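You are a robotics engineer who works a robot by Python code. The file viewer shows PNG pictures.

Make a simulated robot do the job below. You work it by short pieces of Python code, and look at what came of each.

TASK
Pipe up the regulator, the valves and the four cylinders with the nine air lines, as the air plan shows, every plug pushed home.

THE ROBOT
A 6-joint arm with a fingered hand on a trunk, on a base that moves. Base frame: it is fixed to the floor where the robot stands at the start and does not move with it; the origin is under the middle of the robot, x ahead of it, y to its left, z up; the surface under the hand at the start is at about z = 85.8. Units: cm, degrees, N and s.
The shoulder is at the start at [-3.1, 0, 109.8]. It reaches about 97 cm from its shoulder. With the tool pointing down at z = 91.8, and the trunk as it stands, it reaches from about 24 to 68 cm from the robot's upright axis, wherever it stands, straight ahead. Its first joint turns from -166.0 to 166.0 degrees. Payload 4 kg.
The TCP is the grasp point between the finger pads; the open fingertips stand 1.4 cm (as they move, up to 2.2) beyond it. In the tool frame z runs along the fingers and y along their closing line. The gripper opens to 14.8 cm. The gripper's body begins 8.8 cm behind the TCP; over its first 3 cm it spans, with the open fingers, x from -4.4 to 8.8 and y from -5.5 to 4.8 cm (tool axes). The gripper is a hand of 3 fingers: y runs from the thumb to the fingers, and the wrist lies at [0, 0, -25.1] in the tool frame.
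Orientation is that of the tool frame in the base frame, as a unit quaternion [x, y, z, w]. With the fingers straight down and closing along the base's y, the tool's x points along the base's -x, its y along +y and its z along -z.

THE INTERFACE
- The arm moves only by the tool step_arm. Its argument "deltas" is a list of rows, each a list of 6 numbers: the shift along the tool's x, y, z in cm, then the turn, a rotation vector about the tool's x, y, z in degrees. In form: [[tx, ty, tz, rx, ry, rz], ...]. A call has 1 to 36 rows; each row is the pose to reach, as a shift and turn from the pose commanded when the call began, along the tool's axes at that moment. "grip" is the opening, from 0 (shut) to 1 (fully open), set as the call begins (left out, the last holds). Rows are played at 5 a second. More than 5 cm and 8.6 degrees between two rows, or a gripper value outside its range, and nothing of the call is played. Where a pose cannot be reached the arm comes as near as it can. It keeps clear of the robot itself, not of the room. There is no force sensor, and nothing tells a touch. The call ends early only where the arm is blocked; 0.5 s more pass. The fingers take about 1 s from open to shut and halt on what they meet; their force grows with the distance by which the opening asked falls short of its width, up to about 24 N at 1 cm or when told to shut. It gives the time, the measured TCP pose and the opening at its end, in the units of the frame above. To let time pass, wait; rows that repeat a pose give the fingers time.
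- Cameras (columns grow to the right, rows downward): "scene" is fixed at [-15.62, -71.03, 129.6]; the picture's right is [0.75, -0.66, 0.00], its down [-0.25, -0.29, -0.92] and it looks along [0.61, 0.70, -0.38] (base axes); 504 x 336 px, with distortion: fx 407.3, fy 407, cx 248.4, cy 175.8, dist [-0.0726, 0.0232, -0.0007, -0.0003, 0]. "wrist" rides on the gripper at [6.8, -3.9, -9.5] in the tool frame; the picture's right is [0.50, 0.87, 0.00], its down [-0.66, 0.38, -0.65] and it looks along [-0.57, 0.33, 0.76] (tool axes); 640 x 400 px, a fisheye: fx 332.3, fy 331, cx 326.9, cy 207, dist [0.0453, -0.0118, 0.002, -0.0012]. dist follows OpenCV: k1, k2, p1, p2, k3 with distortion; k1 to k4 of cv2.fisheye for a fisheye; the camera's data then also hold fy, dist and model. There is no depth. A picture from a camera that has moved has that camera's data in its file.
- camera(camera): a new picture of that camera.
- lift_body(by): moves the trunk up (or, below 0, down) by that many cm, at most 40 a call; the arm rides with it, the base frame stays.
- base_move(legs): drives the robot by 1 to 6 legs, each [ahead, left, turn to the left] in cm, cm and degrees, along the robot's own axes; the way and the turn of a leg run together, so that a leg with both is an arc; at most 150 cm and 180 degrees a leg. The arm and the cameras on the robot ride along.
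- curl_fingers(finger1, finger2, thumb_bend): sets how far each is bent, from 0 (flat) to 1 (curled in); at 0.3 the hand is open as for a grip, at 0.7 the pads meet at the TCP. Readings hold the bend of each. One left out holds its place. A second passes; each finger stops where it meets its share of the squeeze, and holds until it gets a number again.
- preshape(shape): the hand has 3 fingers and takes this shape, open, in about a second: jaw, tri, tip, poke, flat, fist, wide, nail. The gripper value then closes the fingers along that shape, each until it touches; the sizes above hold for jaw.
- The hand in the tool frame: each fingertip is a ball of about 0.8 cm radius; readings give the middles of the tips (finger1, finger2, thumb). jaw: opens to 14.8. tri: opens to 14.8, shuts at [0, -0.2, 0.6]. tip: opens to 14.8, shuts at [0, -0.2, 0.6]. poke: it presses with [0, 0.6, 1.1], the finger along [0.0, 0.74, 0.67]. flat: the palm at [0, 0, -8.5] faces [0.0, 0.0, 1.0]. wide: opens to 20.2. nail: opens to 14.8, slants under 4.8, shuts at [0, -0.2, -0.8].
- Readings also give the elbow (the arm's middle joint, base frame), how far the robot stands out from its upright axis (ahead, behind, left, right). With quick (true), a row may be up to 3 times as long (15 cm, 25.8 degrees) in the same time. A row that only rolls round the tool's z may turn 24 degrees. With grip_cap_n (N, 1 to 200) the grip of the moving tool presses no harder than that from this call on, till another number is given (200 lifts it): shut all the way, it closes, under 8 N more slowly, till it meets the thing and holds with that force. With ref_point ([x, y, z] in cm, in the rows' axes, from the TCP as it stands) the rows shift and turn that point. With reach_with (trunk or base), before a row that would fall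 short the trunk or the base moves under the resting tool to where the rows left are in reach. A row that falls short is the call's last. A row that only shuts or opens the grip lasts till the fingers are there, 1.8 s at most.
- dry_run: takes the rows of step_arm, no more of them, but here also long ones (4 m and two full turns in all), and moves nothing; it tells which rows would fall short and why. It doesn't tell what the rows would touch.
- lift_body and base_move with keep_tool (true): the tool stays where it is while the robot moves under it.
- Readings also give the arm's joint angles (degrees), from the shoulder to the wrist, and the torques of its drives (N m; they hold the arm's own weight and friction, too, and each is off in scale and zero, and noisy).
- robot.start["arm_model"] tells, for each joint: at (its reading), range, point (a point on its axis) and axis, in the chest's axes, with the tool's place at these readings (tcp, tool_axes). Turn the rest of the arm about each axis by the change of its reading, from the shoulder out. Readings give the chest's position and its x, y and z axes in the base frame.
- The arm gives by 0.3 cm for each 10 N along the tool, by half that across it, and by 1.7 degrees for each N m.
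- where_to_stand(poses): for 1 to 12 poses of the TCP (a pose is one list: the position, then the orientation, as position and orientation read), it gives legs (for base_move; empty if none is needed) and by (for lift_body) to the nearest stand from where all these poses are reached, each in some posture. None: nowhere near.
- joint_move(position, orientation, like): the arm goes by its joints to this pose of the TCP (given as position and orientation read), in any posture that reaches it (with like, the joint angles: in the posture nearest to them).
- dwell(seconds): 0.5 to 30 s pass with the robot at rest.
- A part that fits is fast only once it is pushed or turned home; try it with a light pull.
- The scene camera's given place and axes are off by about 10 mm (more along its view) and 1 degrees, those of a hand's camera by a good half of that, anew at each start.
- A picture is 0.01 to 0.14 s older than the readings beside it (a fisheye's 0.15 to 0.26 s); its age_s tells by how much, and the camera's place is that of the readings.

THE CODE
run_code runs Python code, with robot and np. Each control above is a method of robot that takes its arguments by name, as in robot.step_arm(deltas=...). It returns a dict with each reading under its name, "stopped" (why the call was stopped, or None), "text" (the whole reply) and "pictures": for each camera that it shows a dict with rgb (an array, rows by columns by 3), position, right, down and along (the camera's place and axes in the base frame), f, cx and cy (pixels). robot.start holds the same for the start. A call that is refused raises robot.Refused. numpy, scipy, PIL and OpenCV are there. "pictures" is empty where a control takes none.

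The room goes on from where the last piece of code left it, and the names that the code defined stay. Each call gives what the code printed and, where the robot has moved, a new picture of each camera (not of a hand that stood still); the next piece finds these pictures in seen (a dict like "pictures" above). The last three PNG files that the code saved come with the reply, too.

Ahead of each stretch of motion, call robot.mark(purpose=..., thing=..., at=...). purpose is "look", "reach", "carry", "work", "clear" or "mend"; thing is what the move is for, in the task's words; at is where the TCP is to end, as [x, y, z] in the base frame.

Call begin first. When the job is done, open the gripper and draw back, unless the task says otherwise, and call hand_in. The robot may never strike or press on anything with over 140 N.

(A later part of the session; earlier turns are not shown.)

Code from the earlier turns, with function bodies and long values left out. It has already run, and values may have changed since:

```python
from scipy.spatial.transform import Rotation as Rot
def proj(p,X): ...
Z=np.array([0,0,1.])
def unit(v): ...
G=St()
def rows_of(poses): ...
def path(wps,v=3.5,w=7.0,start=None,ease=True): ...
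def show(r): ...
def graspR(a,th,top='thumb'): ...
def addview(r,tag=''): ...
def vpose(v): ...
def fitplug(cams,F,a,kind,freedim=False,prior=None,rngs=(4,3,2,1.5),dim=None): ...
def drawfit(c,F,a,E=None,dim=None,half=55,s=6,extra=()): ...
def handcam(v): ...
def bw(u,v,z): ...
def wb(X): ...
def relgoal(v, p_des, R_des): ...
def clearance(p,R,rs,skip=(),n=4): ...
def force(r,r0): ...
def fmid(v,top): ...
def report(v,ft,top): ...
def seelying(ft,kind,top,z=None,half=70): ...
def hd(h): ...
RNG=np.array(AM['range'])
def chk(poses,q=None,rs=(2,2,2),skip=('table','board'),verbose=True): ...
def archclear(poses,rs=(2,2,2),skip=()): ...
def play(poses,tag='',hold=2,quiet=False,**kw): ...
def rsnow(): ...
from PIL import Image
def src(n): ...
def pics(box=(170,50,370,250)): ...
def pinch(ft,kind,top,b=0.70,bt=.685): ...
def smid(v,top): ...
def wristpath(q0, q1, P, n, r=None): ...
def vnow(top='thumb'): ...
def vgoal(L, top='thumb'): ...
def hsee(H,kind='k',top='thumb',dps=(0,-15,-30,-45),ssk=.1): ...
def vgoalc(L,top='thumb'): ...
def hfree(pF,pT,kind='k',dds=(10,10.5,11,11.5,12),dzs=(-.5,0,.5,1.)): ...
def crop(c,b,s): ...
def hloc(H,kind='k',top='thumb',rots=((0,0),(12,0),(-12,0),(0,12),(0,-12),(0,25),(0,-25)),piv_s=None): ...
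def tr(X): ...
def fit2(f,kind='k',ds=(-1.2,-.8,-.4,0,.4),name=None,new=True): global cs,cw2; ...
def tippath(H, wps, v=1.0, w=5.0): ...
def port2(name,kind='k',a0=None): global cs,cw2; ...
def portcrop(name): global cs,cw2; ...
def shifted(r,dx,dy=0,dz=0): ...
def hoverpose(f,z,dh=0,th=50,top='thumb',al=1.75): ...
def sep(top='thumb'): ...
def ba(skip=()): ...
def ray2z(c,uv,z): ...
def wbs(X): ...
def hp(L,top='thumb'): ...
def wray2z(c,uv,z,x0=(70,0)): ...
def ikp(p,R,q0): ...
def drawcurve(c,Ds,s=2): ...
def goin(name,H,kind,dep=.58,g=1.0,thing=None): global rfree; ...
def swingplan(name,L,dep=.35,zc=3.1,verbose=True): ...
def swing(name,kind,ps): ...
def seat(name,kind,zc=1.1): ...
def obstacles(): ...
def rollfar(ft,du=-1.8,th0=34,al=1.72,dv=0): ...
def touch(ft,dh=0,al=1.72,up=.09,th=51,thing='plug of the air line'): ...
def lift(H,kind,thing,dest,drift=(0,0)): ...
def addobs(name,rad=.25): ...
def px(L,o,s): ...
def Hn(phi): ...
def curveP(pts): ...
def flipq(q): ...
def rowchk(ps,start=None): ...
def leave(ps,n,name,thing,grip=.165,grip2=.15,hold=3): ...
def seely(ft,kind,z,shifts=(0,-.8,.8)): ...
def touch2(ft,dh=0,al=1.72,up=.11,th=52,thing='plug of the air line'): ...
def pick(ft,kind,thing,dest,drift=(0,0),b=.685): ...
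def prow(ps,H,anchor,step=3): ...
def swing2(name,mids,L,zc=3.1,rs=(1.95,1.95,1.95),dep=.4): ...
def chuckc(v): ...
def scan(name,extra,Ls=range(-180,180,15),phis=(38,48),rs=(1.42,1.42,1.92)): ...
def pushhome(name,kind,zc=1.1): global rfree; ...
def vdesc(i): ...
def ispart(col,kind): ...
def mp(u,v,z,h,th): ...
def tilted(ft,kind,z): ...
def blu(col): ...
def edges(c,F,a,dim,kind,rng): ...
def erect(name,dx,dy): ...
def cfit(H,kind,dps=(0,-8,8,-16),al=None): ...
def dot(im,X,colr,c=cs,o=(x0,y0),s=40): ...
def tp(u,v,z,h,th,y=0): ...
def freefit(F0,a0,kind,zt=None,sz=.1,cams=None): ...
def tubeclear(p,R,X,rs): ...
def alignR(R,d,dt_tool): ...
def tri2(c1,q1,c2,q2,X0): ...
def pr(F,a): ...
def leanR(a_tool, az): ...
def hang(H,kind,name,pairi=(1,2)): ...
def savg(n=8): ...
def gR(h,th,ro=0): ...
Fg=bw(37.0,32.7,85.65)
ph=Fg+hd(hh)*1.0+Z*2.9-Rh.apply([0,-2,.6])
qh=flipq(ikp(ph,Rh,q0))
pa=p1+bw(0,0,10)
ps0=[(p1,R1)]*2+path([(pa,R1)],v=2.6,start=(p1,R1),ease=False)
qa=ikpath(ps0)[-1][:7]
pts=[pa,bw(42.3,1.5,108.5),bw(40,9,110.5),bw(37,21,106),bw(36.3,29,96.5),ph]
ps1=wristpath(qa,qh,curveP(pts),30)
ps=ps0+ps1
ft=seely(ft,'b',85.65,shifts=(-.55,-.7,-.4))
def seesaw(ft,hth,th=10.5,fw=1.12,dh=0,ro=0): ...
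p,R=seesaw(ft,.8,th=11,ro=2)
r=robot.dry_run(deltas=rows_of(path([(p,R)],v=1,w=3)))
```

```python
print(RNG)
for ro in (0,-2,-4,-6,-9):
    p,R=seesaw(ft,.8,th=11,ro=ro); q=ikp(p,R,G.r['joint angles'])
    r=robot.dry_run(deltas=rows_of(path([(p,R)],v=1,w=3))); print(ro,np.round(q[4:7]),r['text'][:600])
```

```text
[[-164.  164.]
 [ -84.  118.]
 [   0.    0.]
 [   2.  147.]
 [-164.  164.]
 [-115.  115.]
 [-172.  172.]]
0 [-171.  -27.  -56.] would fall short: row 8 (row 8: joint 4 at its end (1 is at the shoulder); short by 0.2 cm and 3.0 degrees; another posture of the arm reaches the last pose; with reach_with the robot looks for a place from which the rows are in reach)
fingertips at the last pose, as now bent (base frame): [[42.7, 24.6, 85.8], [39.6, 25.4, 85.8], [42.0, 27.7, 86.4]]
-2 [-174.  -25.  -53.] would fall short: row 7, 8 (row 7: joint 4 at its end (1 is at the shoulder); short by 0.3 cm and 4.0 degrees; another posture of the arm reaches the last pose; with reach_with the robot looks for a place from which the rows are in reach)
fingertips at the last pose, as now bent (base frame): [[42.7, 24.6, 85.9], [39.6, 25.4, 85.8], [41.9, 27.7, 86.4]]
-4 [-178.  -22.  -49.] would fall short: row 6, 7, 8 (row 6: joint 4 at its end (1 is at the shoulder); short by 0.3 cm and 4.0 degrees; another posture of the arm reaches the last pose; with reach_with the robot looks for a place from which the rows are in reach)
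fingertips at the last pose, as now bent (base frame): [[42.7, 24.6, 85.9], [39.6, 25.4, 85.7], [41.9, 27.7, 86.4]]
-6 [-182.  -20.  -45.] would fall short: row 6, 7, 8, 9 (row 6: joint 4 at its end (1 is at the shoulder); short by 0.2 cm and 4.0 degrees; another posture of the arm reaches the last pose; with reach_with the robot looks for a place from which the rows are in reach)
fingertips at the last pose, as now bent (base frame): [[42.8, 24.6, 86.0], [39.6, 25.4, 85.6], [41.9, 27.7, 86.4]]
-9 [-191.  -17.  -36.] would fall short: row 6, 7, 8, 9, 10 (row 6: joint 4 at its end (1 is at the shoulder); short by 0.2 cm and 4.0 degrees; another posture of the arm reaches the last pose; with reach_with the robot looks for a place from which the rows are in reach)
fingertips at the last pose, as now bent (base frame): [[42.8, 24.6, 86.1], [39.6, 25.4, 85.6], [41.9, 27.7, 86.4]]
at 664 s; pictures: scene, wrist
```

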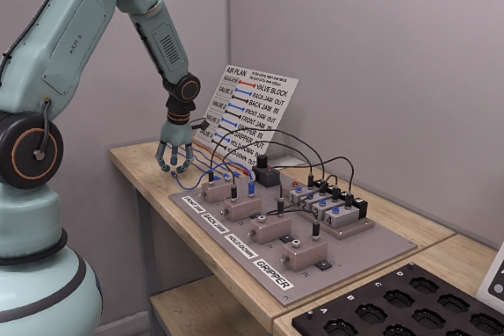

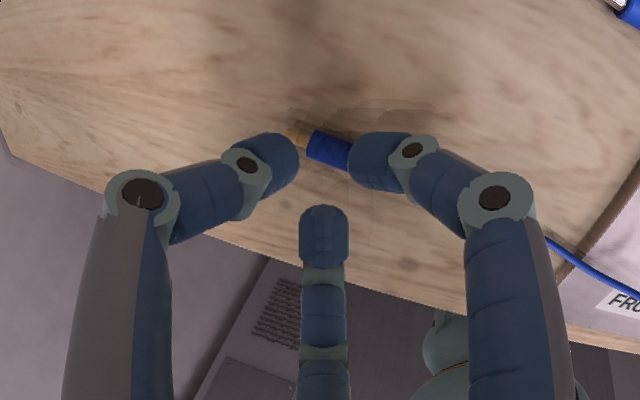

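```python
robot.mark(purpose='reach',thing='tail plug of the first blue line',at=seesaw(ft,.8)[0].tolist())
r=robot.lift_body(by=6.5,keep_tool=True); print(r['text']); G.r=r
v=addview(r,'trunk'); print(wb(v['p']-G.p),np.degrees((v['R']*G.R.inv()).as_rotvec()))
ft=seely(ft,'b',85.65,shifts=(0,-.3,.3))
for th,ro in [(11,0),(11,2),(11,4)]:
    p,R=seesaw(ft,.8,th=th,ro=ro); q=ikp(p,R,G.r['joint angles']); vw=G.views[-1]; pm=p+(vpose(vw)[0]-G.p); print(th,ro,np.round(q,1),[np.round(wb(pm+R.apply(t)),2) for t in vw['tips']])
```

```text
time_s: 665.6
position: [41.25, 25.35, 88.69]
orientation: [0.949, -0.277, -0.034, -0.145]
finger_gap: 2.16
shape: jaw
bend: [0.64, 0.64, 0.64]
fingertips: [[1.57, 0.98, 0.63], [-1.69, 0.97, 0.6], [-0.04, -1.89, 0.56]]
joint angles: [-23.2, 37.1, 0.0, 114.2, -140.4, -21.8, -71.1]
joint torques: [-0.34, -19.08, 0.0, -4.31, 0.0, -0.13, 0.06]
elbow: [24.79, 10.34, 142.13]
trunk travel left (down, up): [-31.5, 0.2]
robot x, y, heading: [0.36, -0.42, -0.1]
stands out: [51.9, 26.0, 33.1, 26.0]
chest position: [-3.78, 0.06, 116.87]
chest axes: [[0.9973, 0.0001, -0.074], [-0.0001, 1.0, 0.0], [0.074, 0.0, 0.9973]]
[-0.13  0.16  0.08] [0.2  0.27 0.11]
lying [36.55 33.39 85.69] heading 83.4 phi 72.3 skew -15.1 | along -2.31 up 2.04 side 0.55 n [48] rms 0.53
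11 0 [ -27.5   39.5    0.   112.7 -160.3  -17.1  -65.     0. ] [array([37.92, 31.54, 85.88]), array([34.68, 31.92, 85.89]), array([36.64, 34.51, 86.49])]
11 2 [ -26.7   40.     0.   111.4 -158.3  -19.8  -67.1    0. ] [array([37.91, 31.54, 85.83]), array([34.68, 31.92, 85.95]), array([36.66, 34.51, 86.49])]
11 4 [ -26.    40.6    0.   110.  -156.9  -22.5  -68.7    0. ] [array([37.9 , 31.54, 85.77]), array([34.67, 31.92, 86.01]), array([36.67, 34.51, 86.49])]
at 666 s; pictures: scene, wrist, a.png
```

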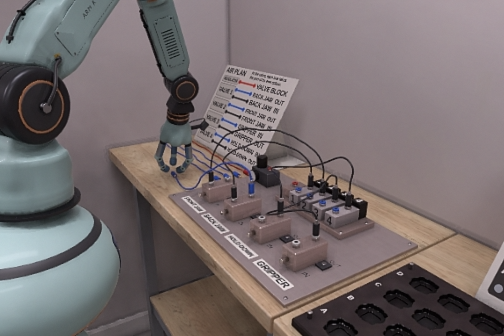

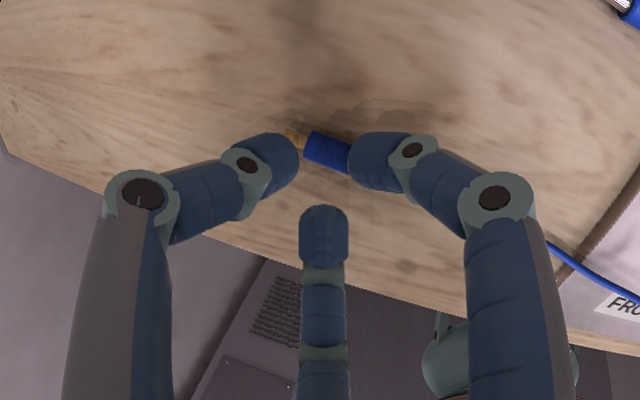

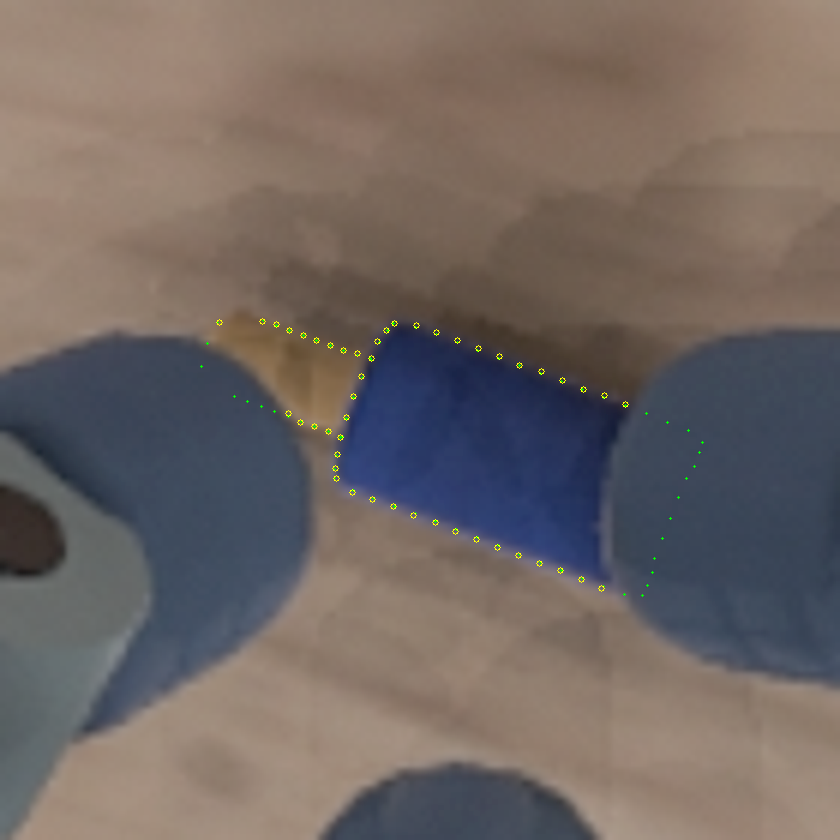

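```python
pA=seesaw(ft,1.5,th=11,ro=1)
robot.mark(purpose='reach',thing='tail plug of the first blue line',at=pA[0].tolist())
play(path([(pA[0]+Z*.6,pA[1]),pA],v=.7,w=4.5),tag='over',hold=2)
ft=seelying(ft,'b','thumb',85.65); r0=G.r
vw=G.views[-1]; p,R=vpose(vw); print([np.round(wb(p+R.apply(t)),2) for t in vw['tips']])
```

```text
t 667.3 pos [41.58, 26.06, 87.38] err [0.13 0.13 0.03] rot err [ 0.    0.01 -0.1 ] gap 2.16 stopped None
  tips [[1.57, 0.98, 0.63], [-1.69, 0.97, 0.6], [-0.04, -1.89, 0.56]] bend [0.64, 0.64, 0.64] 
  q [-27.4, 38.9, 0.0, 111.9, -160.3, -19.3, -64.6] tau [-0.34, -20.05, -0.24, -3.78, 0.14, 0.03, 0.0]
lying [36.7  33.22 85.63] heading 83.5 phi 78.7 skew -0.3 | along -1.50 up 0.90 side 0.13 n [44] rms 0.39
[array([38.03, 31.55, 86.51]), array([34.79, 31.94, 86.58]), array([36.77, 34.52, 87.15])]
at 667 s; pictures: scene, wrist, a.png
```

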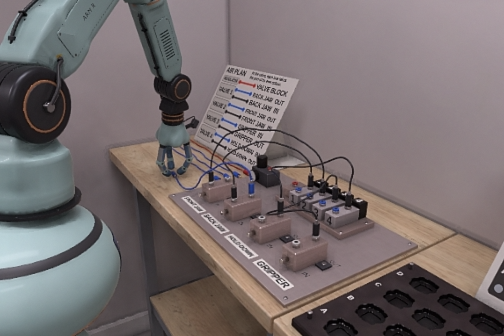

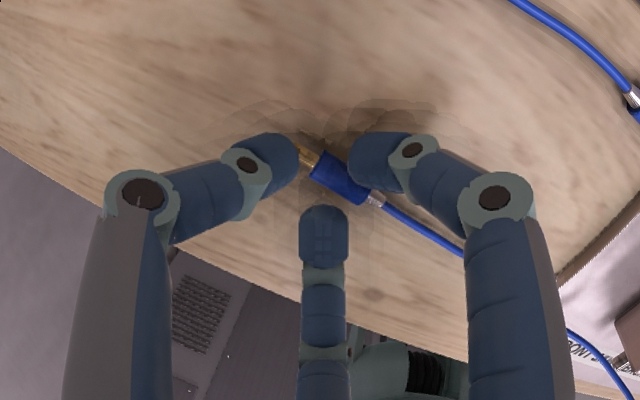

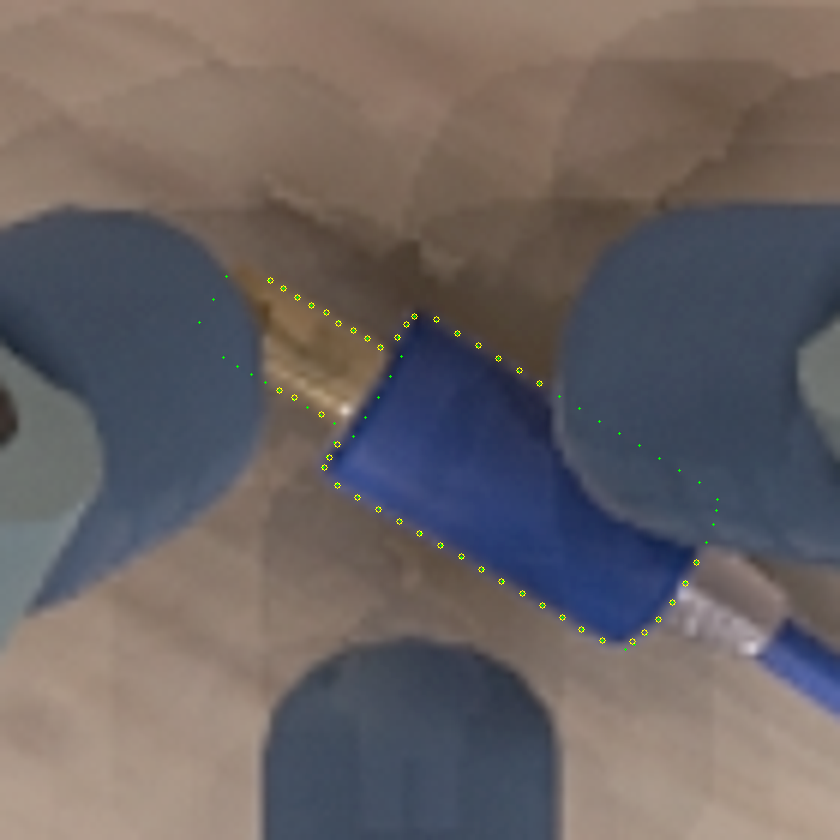

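```python
pB=seesaw(ft,.8,th=11,ro=.5); print(wb(pB[0]-G.p))
play([((G.p+pB[0])/2+(pB[0]-G.p)*[.5,.5,0],pB[1]),(pB[0]+Z*.15,pB[1]),pB],tag='seesaw',hold=2); print(force(G.r,r0))
f2=tilted(ft,'b',85.63)
```

```text
[ 0.03 -0.19 -0.71]
t 668.6 pos [41.44, 25.8, 86.63] err [-0.    0.06 -0.01] rot err [0.16 0.27 0.11] gap 2.18 stopped None
  tips [[1.57, 0.98, 0.63], [-1.69, 0.97, 0.6], [-0.04, -1.89, 0.56]] bend [0.64, 0.64, 0.64] 
  q [-27.1, 39.5, 0.0, 112.2, -159.2, -18.6, -66.5] tau [-0.51, -19.04, 0.05, -3.4, -0.01, -0.05, 0.0]
[0.07 0.36 1.79]
tilted [36.8  33.37 85.64] heading 82.9 pitch -6.4 phi 72.6 skew 0.8 | along -1.90 up 0.03 side 0.17 n [47] rms 0.57
at 669 s; pictures: scene, wrist, a.png
```

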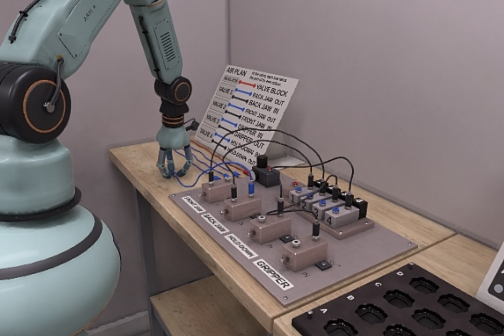

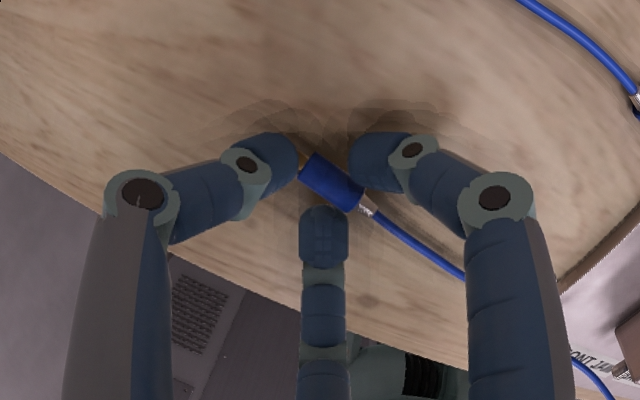

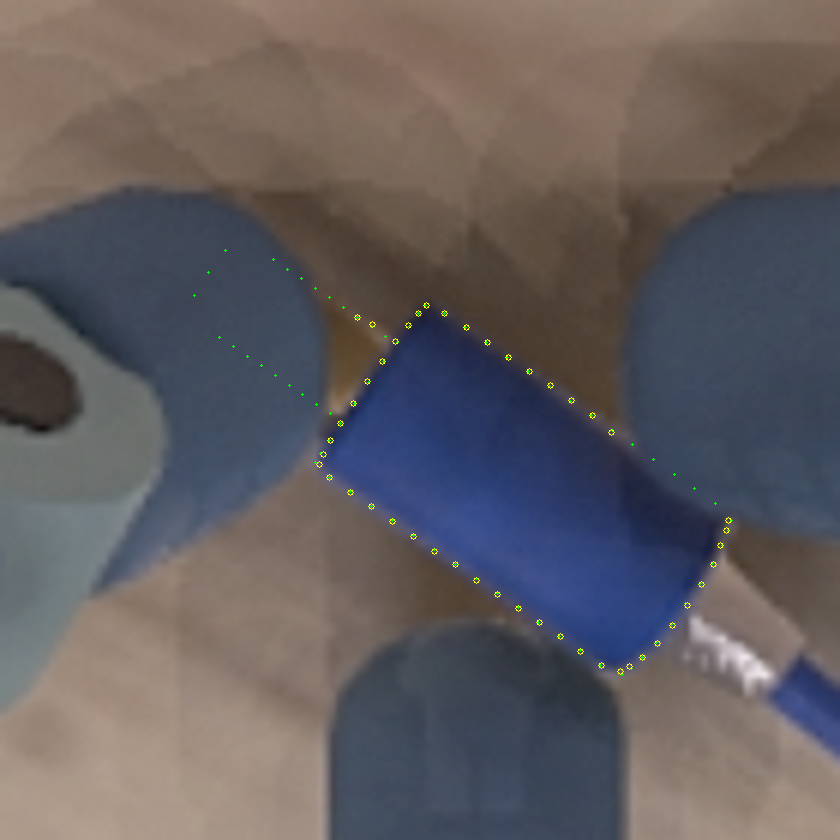

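```python
H=pinch(f2,'b','thumb',b=.69); print('sep',sep())
if 2.25<sep()<2.72 and H['n'][0]>20: H=lift(H,'b','tail plug of the first blue line','v1b',drift=(0,-.6))
```

```text
t 669.7 pos [41.44, 25.73, 86.89] err [-0.   -0.01  0.25] rot err [0.03 0.18 0.1 ] gap 1.13 stopped None
  tips [[1.18, 0.42, 0.83], [-1.19, 0.43, 0.82], [-0.04, -1.89, 0.56]] bend [0.67, 0.67, 0.64] 
  q [-27.1, 39.3, 0.0, 112.2, -159.7, -18.7, -66.1] tau [-1.46, -17.11, 0.09, -3.68, 0.13, 0.06, 0.03]
r [1.25 1.27 1.89]
in hand F [ 0.13 -1.16  1.37] a [ 0.04 -0.96  0.27] phi 74.3 skew 2.1 | along -1.68 up 0.10 side 0.08 n [28] rms 0.43
sep 2.37
t 671.2 pos [41.34, 25.34, 89.23] err [-0.    0.19 -0.01] rot err [0.16 0.27 0.11] gap 1.09 stopped None
  tips [[1.26, 0.17, 0.71], [-1.09, 0.3, 0.86], [-0.02, -2.12, 0.67]] bend [0.67, 0.68, 0.64] 
  q [-26.6, 36.0, 0.0, 113.2, -161.3, -21.0, -64.7] tau [-0.77, -19.83, -0.07, -4.26, 0.01, -0.03, 0.0]
sep 2.36
in hand F [ 0.26 -1.24  1.25] a [ 0.09 -0.97  0.24] phi 76.2 skew 5.3 | along -1.55 up 0.10 side 0.03 n [25] rms 0.35
in hand F [ 0.26 -1.24  1.25] a [ 0.1  -0.97  0.23] phi 76.4 skew 5.5 | along -1.55 up 0.11 side 0.03 n [25] rms 0.37
in hand F [ 0.26 -1.24  1.25] a [ 0.06 -0.96  0.27] phi 74.1 skew 3.7 | along -1.56 up 0.04 side 0.07 n [27] rms 0.43
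BEST phi 76.2 skew 5.3 | along -1.55 up 0.10 side 0.03 n [25] rms 0.35 world F [36.97 33.23 88.22] [ 0.2   0.98 -0.05] r [1.27 1.13 2.12]
at 671 s; pictures: scene, wrist, a.png
```

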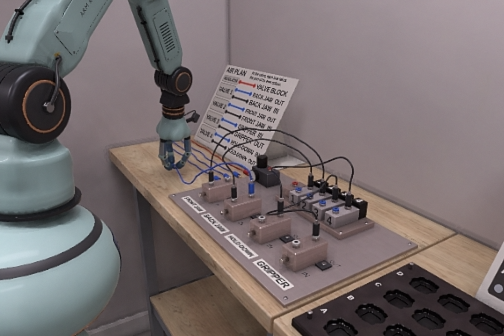

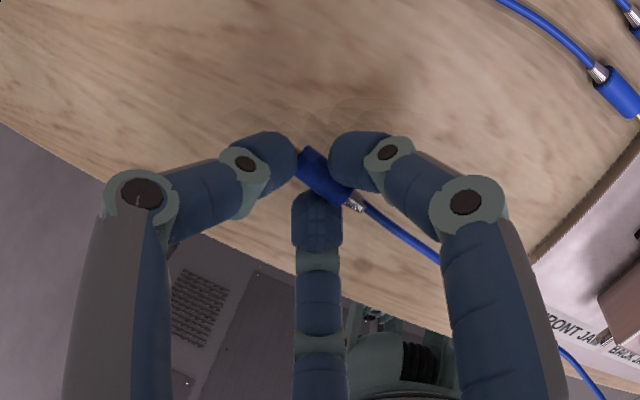

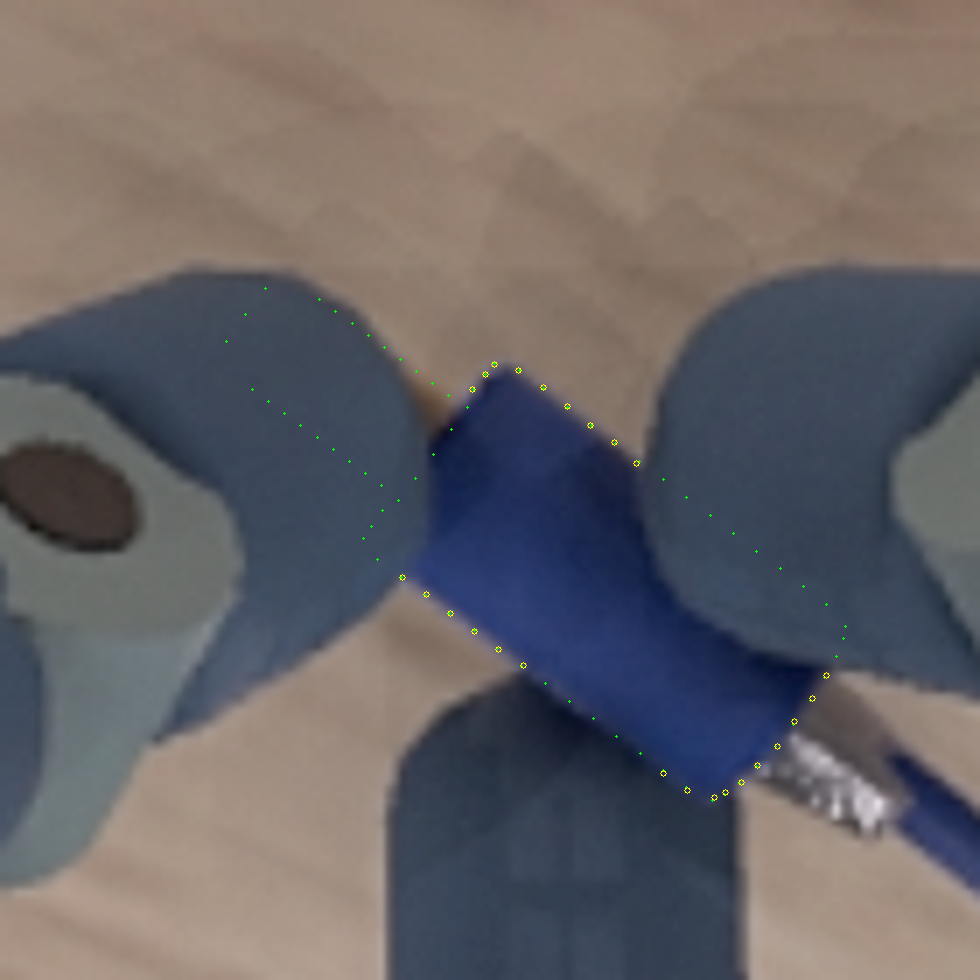

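```python
vw=G.views[-1]; p,R=vpose(vw); m=smid(vw,'thumb'); M0=wb(p+R.apply(m)); print(M0,m)
ps=path([relgoal(vw,*mp(M0[0],M0[1]-.2,87.4,82,28)),relgoal(vw,*mp(M0[0],M0[1]-.3,86.25,82,48))],v=1.2,w=5)
Q=chk(ps,rs=(1.3,1.3,2),skip=()); print(np.round(Q[::2,:7])); print(archclear(ps)[:2])
print(clearance(*mp(M0[0],M0[1]-.3,86.25,82,48),(1.3,1.3,2),n=4))
```

```text
[36.55 31.73 88.4 ] [0.   0.23 0.78]
rows 9 end q [ -10.   45.    0.  127.  -64.  -46. -177.] min margin [138.  73.  99.  20.  11.  69.  -5.] min q6 16 max step 25 err 0.01 clear ((0.24, 'f2.2', 'table'), 8)
[[ -26.   36.    0.  115. -153.  -18.  -74.]
 [ -22.   36.    0.  120. -107.  -17. -122.]
 [ -18.   38.    0.  124.  -77.  -25. -155.]
 [ -13.   42.    0.  126.  -67.  -37. -170.]
 [ -10.   45.    0.  127.  -64.  -46. -177.]]
[(1.7, 'wrist', 'K2', 8), (5.2, 'wrist', 'K1', 8)]
[(0.22, 'f1.2', 'table'), (4.98, 'wrist', 'P_FJin'), (5.38, 'f1.0', 'board'), (6.67, 'palm', 'FJ')]
at 671 s; pictures: none, as the robot has not moved
```

```python
for h in (76,70,64):
    for ro in (0,5):
        R=gR(h,48,ro); q=ikp(bw(36.8,31.2,86.25)-R.apply(m),R,Q[-1,:7]); print(h,ro,np.round(q))
for h in (90,100):
    R=gR(h,48,0); q=ikp(bw(36.8,31.2,86.25)-R.apply(m),R,Q[-1,:7]); print(h,np.round(q))
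```

```text
76 0 [ -12.   45.    0.  129.  -55.  -47. -179.    0.]
76 5 [ -10.   46.    0.  127.  -63.  -46. -170.    0.]
70 0 [ -14.   45.    0.  132.  -46.  -48. -182.    0.]
70 5 [ -12.   45.    0.  130.  -53.  -47. -173.    0.]
64 0 [ -16.   45.    0.  134.  -36.  -50. -184.    0.]
64 5 [ -14.   45.    0.  133.  -43.  -49. -176.    0.]
90 [  -8.   46.    0.  122.  -79.  -46. -170.    0.]
100 [  -7.   48.    0.  116.  -94.  -47. -164.    0.]
at 671 s; pictures: none, as the robot has not moved
```

```python
def mp2(u,v,z,h,th,ro=0):
    R=gR(h,th,ro); return bw(u,v,z)-R.apply(m),R
ps=path([relgoal(vw,*mp2(M0[0]-.1,M0[1]-.2,87.4,85,28,2)),relgoal(vw,*mp2(M0[0]-.2,M0[1]-.3,86.15,88,47,4))],v=1.2,w=4.5)
Q=chk(ps,rs=(1.3,1.3,2),skip=()); print(np.round(Q[-1,:7])); print(archclear(ps)[:2])
if Q[:,6].min()>-170:
    play(ps,tag='lean',hold=2); H=hsee(H,'b','thumb',dps=(0,-10,-20,-28)); print(sep())
```

```text
rows 10 end q [  -9.   46.    0.  122.  -80.  -45. -164.] min margin [138.  72.  99.  25.  10.  70.   8.] min q6 18 max step 19 err 0.01 clear ((0.08, 'f1.2', 'table'), 9)
[  -9.   46.    0.  122.  -80.  -45. -164.]
[(-0.2, 'wrist', 'K2', 9), (3.7, 'wrist', 'K1', 9)]
t 673.9 pos [41.06, 24.58, 87.02] err [0.03 0.19 0.14] rot err [-0.05  0.3   0.05] gap 0.58 stopped None
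  tips [[1.06, -0.13, 0.63], [-0.96, 0.59, 0.84], [-0.08, -1.91, 0.55]] bend [0.69, 0.67, 0.64] 
  q [-9.0, 45.7, 0.0, 121.9, -80.7, -44.4, -163.5] tau [-0.23, -19.2, 0.14, -2.16, 0.08, -0.81, 0.0]
in hand F [ 0.28 -1.26  0.68] a [ 0.09 -0.98 -0.16] phi 99.3 skew 5.0 | along -1.49 up 0.19 side 0.10 n [15] rms 0.12
in hand F [ 0.34 -1.23  0.61] a [ 0.12 -0.97 -0.21] phi 102.0 skew 7.1 | along -1.48 up 0.18 side 0.11 n [15] rms 0.12
in hand F [ 0.32 -1.49  0.63] a [ 0.17 -0.95 -0.27] phi 105.8 skew 9.6 | along -1.70 up 0.37 side -0.02 n [12] rms 0.13
in hand F [ 0.45 -1.14  0.45] a [ 0.19 -0.94 -0.3 ] phi 107.7 skew 10.7 | along -1.45 up 0.14 side 0.14 n [15] rms 0.16
BEST phi 102.0 skew 7.1 | along -1.48 up 0.18 side 0.11 n [15] rms 0.12 world F [36.82 32.41 87.42] [0.2  0.51 0.84] r [1.07 1.13 1.91]
2.15
at 674 s; pictures: scene, wrist, a.png
```

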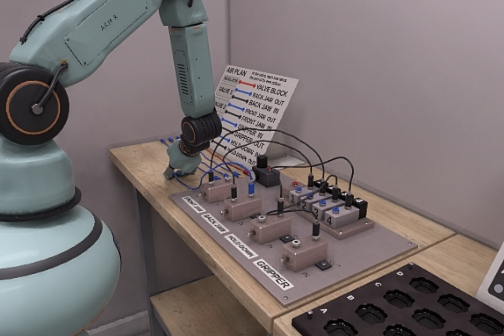

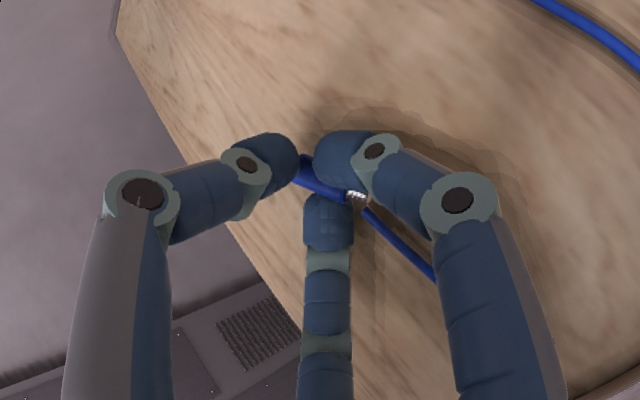

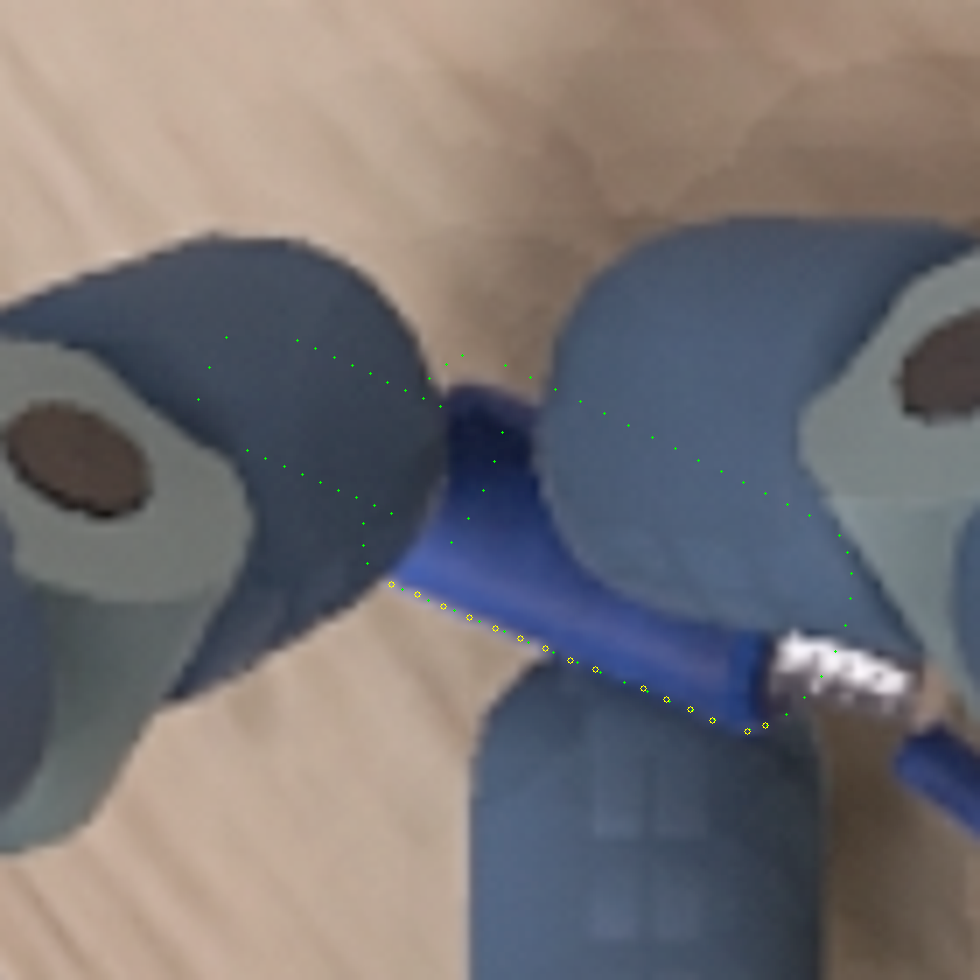

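```python
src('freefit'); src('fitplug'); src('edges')
vw=G.views[-1]; ch=handcam(vw); Image.fromarray(crop(vw['w'],(250,110,410,250),8)).save('b.png')
cs=savg(12); Image.fromarray(crop(cs,(150,130,230,210),12)).save('s.png')
```

```text
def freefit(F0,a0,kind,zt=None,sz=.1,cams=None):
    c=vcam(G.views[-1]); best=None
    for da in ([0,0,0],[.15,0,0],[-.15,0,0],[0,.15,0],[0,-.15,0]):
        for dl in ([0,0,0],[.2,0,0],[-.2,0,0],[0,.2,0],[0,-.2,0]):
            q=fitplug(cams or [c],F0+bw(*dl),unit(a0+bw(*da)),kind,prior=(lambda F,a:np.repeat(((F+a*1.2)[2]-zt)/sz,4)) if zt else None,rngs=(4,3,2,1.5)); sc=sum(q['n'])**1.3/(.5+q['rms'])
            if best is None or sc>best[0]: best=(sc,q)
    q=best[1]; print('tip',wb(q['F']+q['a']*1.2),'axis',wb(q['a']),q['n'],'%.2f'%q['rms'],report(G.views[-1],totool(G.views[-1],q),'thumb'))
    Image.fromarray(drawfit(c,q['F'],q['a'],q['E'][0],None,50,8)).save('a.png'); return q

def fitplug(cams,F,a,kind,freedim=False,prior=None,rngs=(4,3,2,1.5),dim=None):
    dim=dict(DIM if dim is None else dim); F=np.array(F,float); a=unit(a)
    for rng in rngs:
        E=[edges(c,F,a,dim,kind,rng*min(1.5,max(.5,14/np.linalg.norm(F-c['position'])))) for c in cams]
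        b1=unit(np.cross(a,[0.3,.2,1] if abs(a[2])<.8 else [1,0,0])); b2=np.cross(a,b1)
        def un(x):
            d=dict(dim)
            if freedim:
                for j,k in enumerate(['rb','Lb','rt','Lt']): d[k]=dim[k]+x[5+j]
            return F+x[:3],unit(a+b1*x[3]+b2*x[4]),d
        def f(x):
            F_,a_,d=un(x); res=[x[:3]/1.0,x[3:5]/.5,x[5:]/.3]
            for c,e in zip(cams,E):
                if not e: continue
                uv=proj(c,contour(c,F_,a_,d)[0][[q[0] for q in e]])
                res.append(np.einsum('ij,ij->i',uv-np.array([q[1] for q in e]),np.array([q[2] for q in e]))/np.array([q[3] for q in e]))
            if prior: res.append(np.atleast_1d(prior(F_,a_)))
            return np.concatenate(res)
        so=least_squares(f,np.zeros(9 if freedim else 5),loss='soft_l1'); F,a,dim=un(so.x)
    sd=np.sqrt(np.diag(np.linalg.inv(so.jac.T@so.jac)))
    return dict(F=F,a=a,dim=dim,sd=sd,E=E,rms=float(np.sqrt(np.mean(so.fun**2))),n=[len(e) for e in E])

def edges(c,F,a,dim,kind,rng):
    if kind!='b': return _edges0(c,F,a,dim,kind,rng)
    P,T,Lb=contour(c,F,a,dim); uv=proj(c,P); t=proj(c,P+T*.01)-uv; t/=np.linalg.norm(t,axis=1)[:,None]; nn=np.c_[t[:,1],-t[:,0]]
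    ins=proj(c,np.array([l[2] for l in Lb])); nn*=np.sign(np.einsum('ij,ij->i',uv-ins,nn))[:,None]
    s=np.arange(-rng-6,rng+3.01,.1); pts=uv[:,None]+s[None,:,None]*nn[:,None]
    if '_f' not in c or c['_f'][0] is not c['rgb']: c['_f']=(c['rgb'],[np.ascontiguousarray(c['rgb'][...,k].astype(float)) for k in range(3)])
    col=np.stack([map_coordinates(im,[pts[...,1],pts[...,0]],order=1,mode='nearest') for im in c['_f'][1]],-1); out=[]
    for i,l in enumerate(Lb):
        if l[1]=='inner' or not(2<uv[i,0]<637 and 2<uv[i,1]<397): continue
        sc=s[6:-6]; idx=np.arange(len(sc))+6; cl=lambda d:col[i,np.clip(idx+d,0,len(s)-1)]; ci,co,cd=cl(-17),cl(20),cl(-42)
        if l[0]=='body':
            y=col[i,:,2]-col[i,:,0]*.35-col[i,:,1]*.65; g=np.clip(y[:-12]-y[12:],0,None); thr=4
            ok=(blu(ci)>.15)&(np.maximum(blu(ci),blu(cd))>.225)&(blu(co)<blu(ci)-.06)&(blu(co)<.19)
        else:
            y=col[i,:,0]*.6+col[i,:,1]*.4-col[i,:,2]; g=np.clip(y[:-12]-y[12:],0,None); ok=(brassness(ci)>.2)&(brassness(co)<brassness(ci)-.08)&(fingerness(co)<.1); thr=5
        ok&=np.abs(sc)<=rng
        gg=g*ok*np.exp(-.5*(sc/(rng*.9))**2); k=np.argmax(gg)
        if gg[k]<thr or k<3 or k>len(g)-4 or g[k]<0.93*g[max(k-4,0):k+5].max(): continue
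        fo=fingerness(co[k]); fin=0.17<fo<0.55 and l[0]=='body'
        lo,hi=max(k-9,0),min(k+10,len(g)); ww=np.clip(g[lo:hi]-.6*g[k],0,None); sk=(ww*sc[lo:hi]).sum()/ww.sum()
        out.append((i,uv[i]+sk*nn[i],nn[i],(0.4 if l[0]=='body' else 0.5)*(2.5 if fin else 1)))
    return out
at 676 s; pictures: b.png, s.png
```

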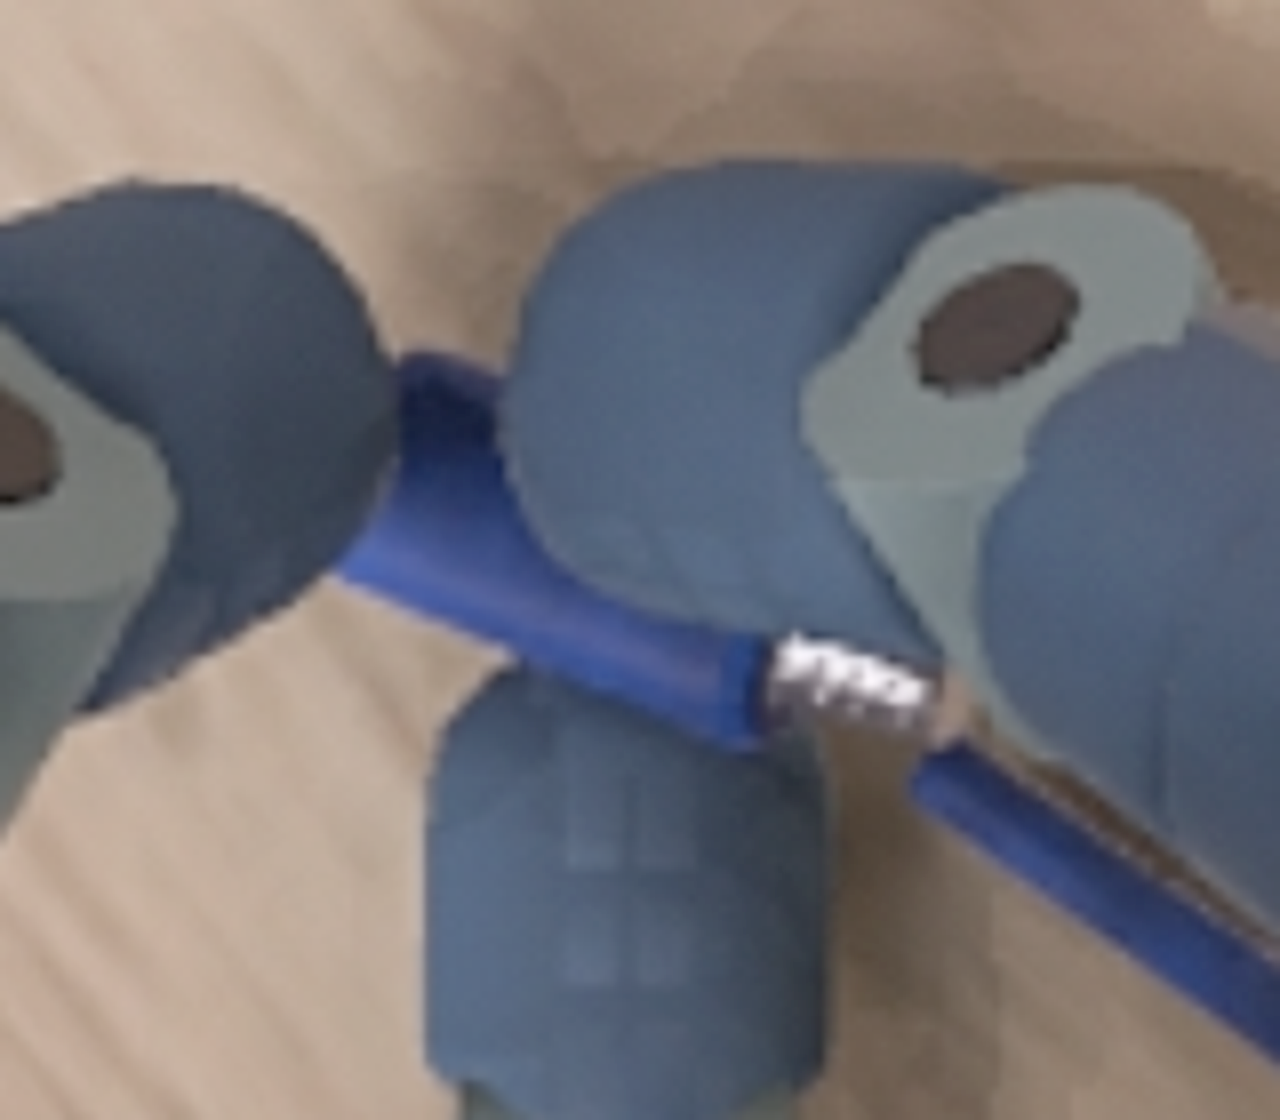

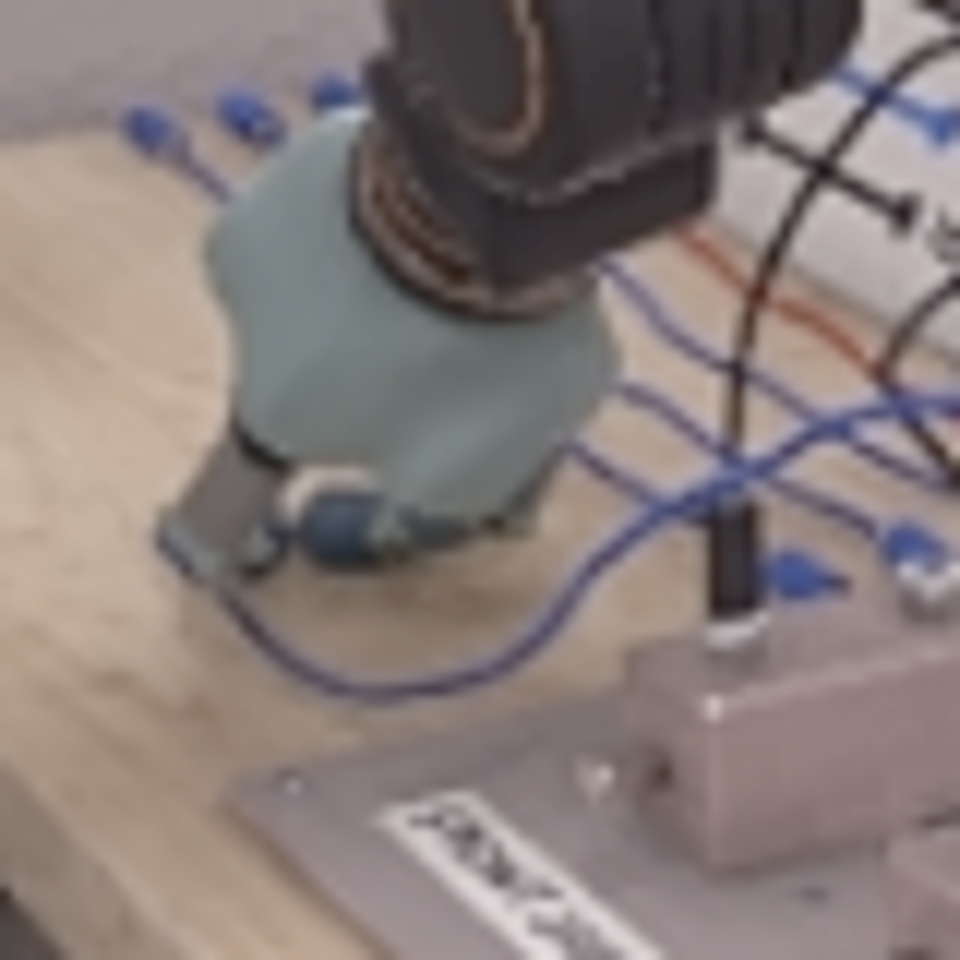

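```python
mid=fmid(vw,'thumb'); t=vw['tips']; hv=unit(t[0]-t[1]); best=[]
cone=px([(940,722)],(250,110),8)[0]
for phi in (60,70,80,90):
    for sk in (-25,-18,-10):
        a=np.array([np.sin(np.radians(sk)),-np.cos(np.radians(sk))*np.sin(np.radians(phi)),np.cos(np.radians(sk))*np.cos(np.radians(phi))])
        def pr(F,a):
            d1=t[0]-F; d2=t[1]-F; e1=np.linalg.norm(d1-a*(d1@a)); e2=np.linalg.norm(d2-a*(d2@a))
            return np.r_[np.repeat([(e1-e2)/.15,(a@hv)/.12],3),(proj(ch,F-a*3.22)-cone)/.7]
        q=fitplug([ch],mid+a*1.55,a,'b',prior=pr); best.append((q['n'][0]/(.5+q['rms']),q))
best.sort(key=lambda x:-x[0])
for s,q in best[:4]: print('%.1f'%s,q['F'],q['a'],report(vw,q,'thumb'))
q=best[0][1]; Image.fromarray(drawfit(ch,q['F'],q['a'],q['E'][0],None,70,7)).save('a.png')
p,R=vpose(vw); print('F',wb(p+R.apply(q['F'])),'rear',wb(p+R.apply(q['F']-q['a']*2.32)),'cone',wb(p+R.apply(q['F']-q['a']*3.22)),[np.round(wb(p+R.apply(x)),2) for x in t])
```

```text
13.2 [-0.57 -0.78  1.93] [-0.4 -0.7  0.6] phi 49.4 skew -23.7 | along -1.67 up 0.25 side 0.05 n [18] rms 0.86
13.2 [-0.57 -0.78  1.94] [-0.4  -0.69  0.6 ] phi 49.4 skew -23.8 | along -1.67 up 0.25 side 0.05 n [18] rms 0.87
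13.0 [-0.57 -0.78  1.94] [-0.41 -0.69  0.6 ] phi 49.2 skew -23.9 | along -1.67 up 0.25 side 0.05 n [18] rms 0.88
12.8 [-0.49 -0.99  1.8 ] [-0.35 -0.8   0.49] phi 58.6 skew -20.2 | along -1.69 up 0.27 side 0.04 n [17] rms 0.83
F [35.85 33.11 86.25] rear [36.69 30.97 85.95] cone [37.01 30.14 85.84] [array([37.45, 31.65, 86.55]), array([35.38, 31.39, 86.03]), array([36.46, 32.85, 87.98])]
at 676 s; pictures: a.png
```

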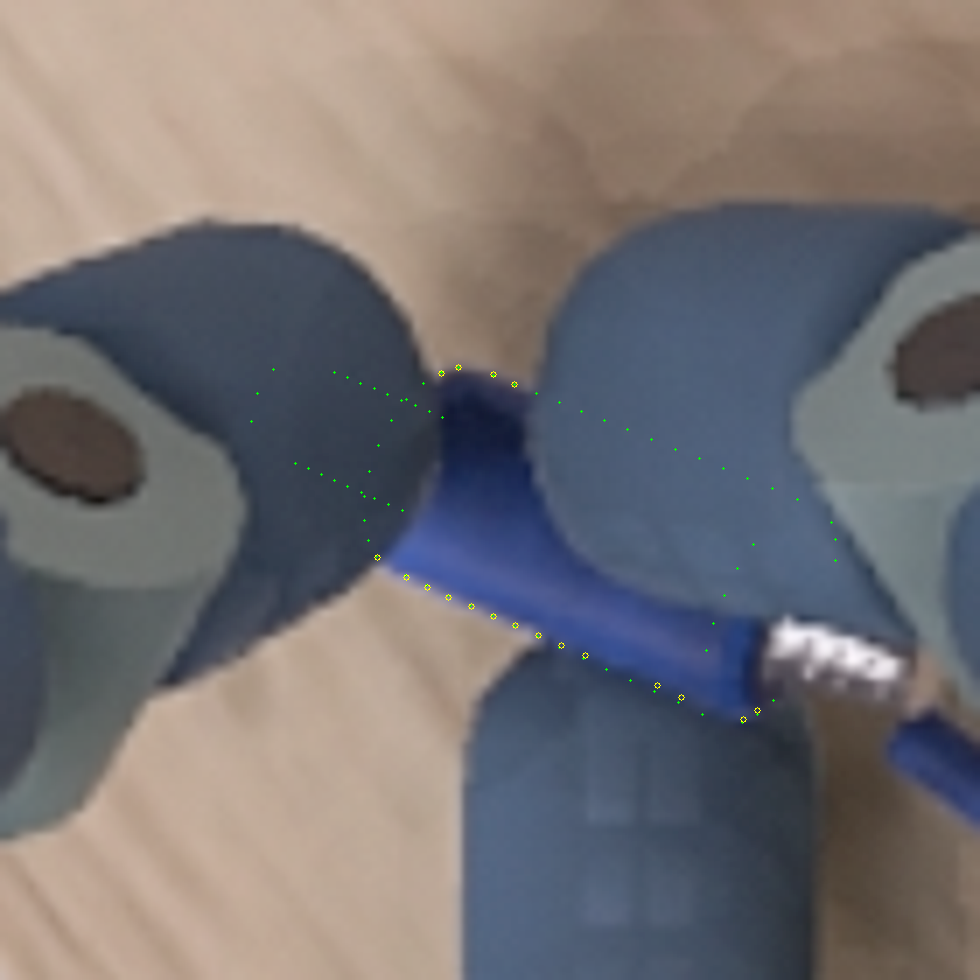

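```python
robot.mark(purpose='mend',thing='tail plug of the first blue line',at=G.p.tolist())
r=robot.curl_fingers(finger1=.645,finger2=.645,thumb_bend=.54); G.r=r; show(r); v=addview(r,'open')
ft=seely(dict(ft,F=bw(36.0,33.1,85.65),a=hd(98)),'b',85.65,shifts=(0,-.4,.4)); pics((130,80,330,280)); print(rsnow())
```

```text
t 676.9 pos [41.05, 24.51, 86.95] err [0.02 0.12 0.07] rot err [0.05 0.14 0.11] gap 3.45 stopped None
  tips [[1.71, 0.89, 0.63], [-1.61, 1.01, 0.59], [0.04, -3.64, 0.57]] bend [0.64, 0.64, 0.54] 
  q [-9.1, 45.7, 0.0, 121.9, -80.7, -44.4, -163.5] tau [0.59, -17.64, -0.02, -1.66, 0.21, 0.06, 0.0]
lying [36.   33.1  85.65] heading 98.0 phi 42.4 skew -10.1 | along -2.35 up 0.18 side 0.00 n [0] rms 0.00
[1.93 1.9  3.64]
at 677 s; pictures: scene, wrist, a.png, w.png, s.png
```

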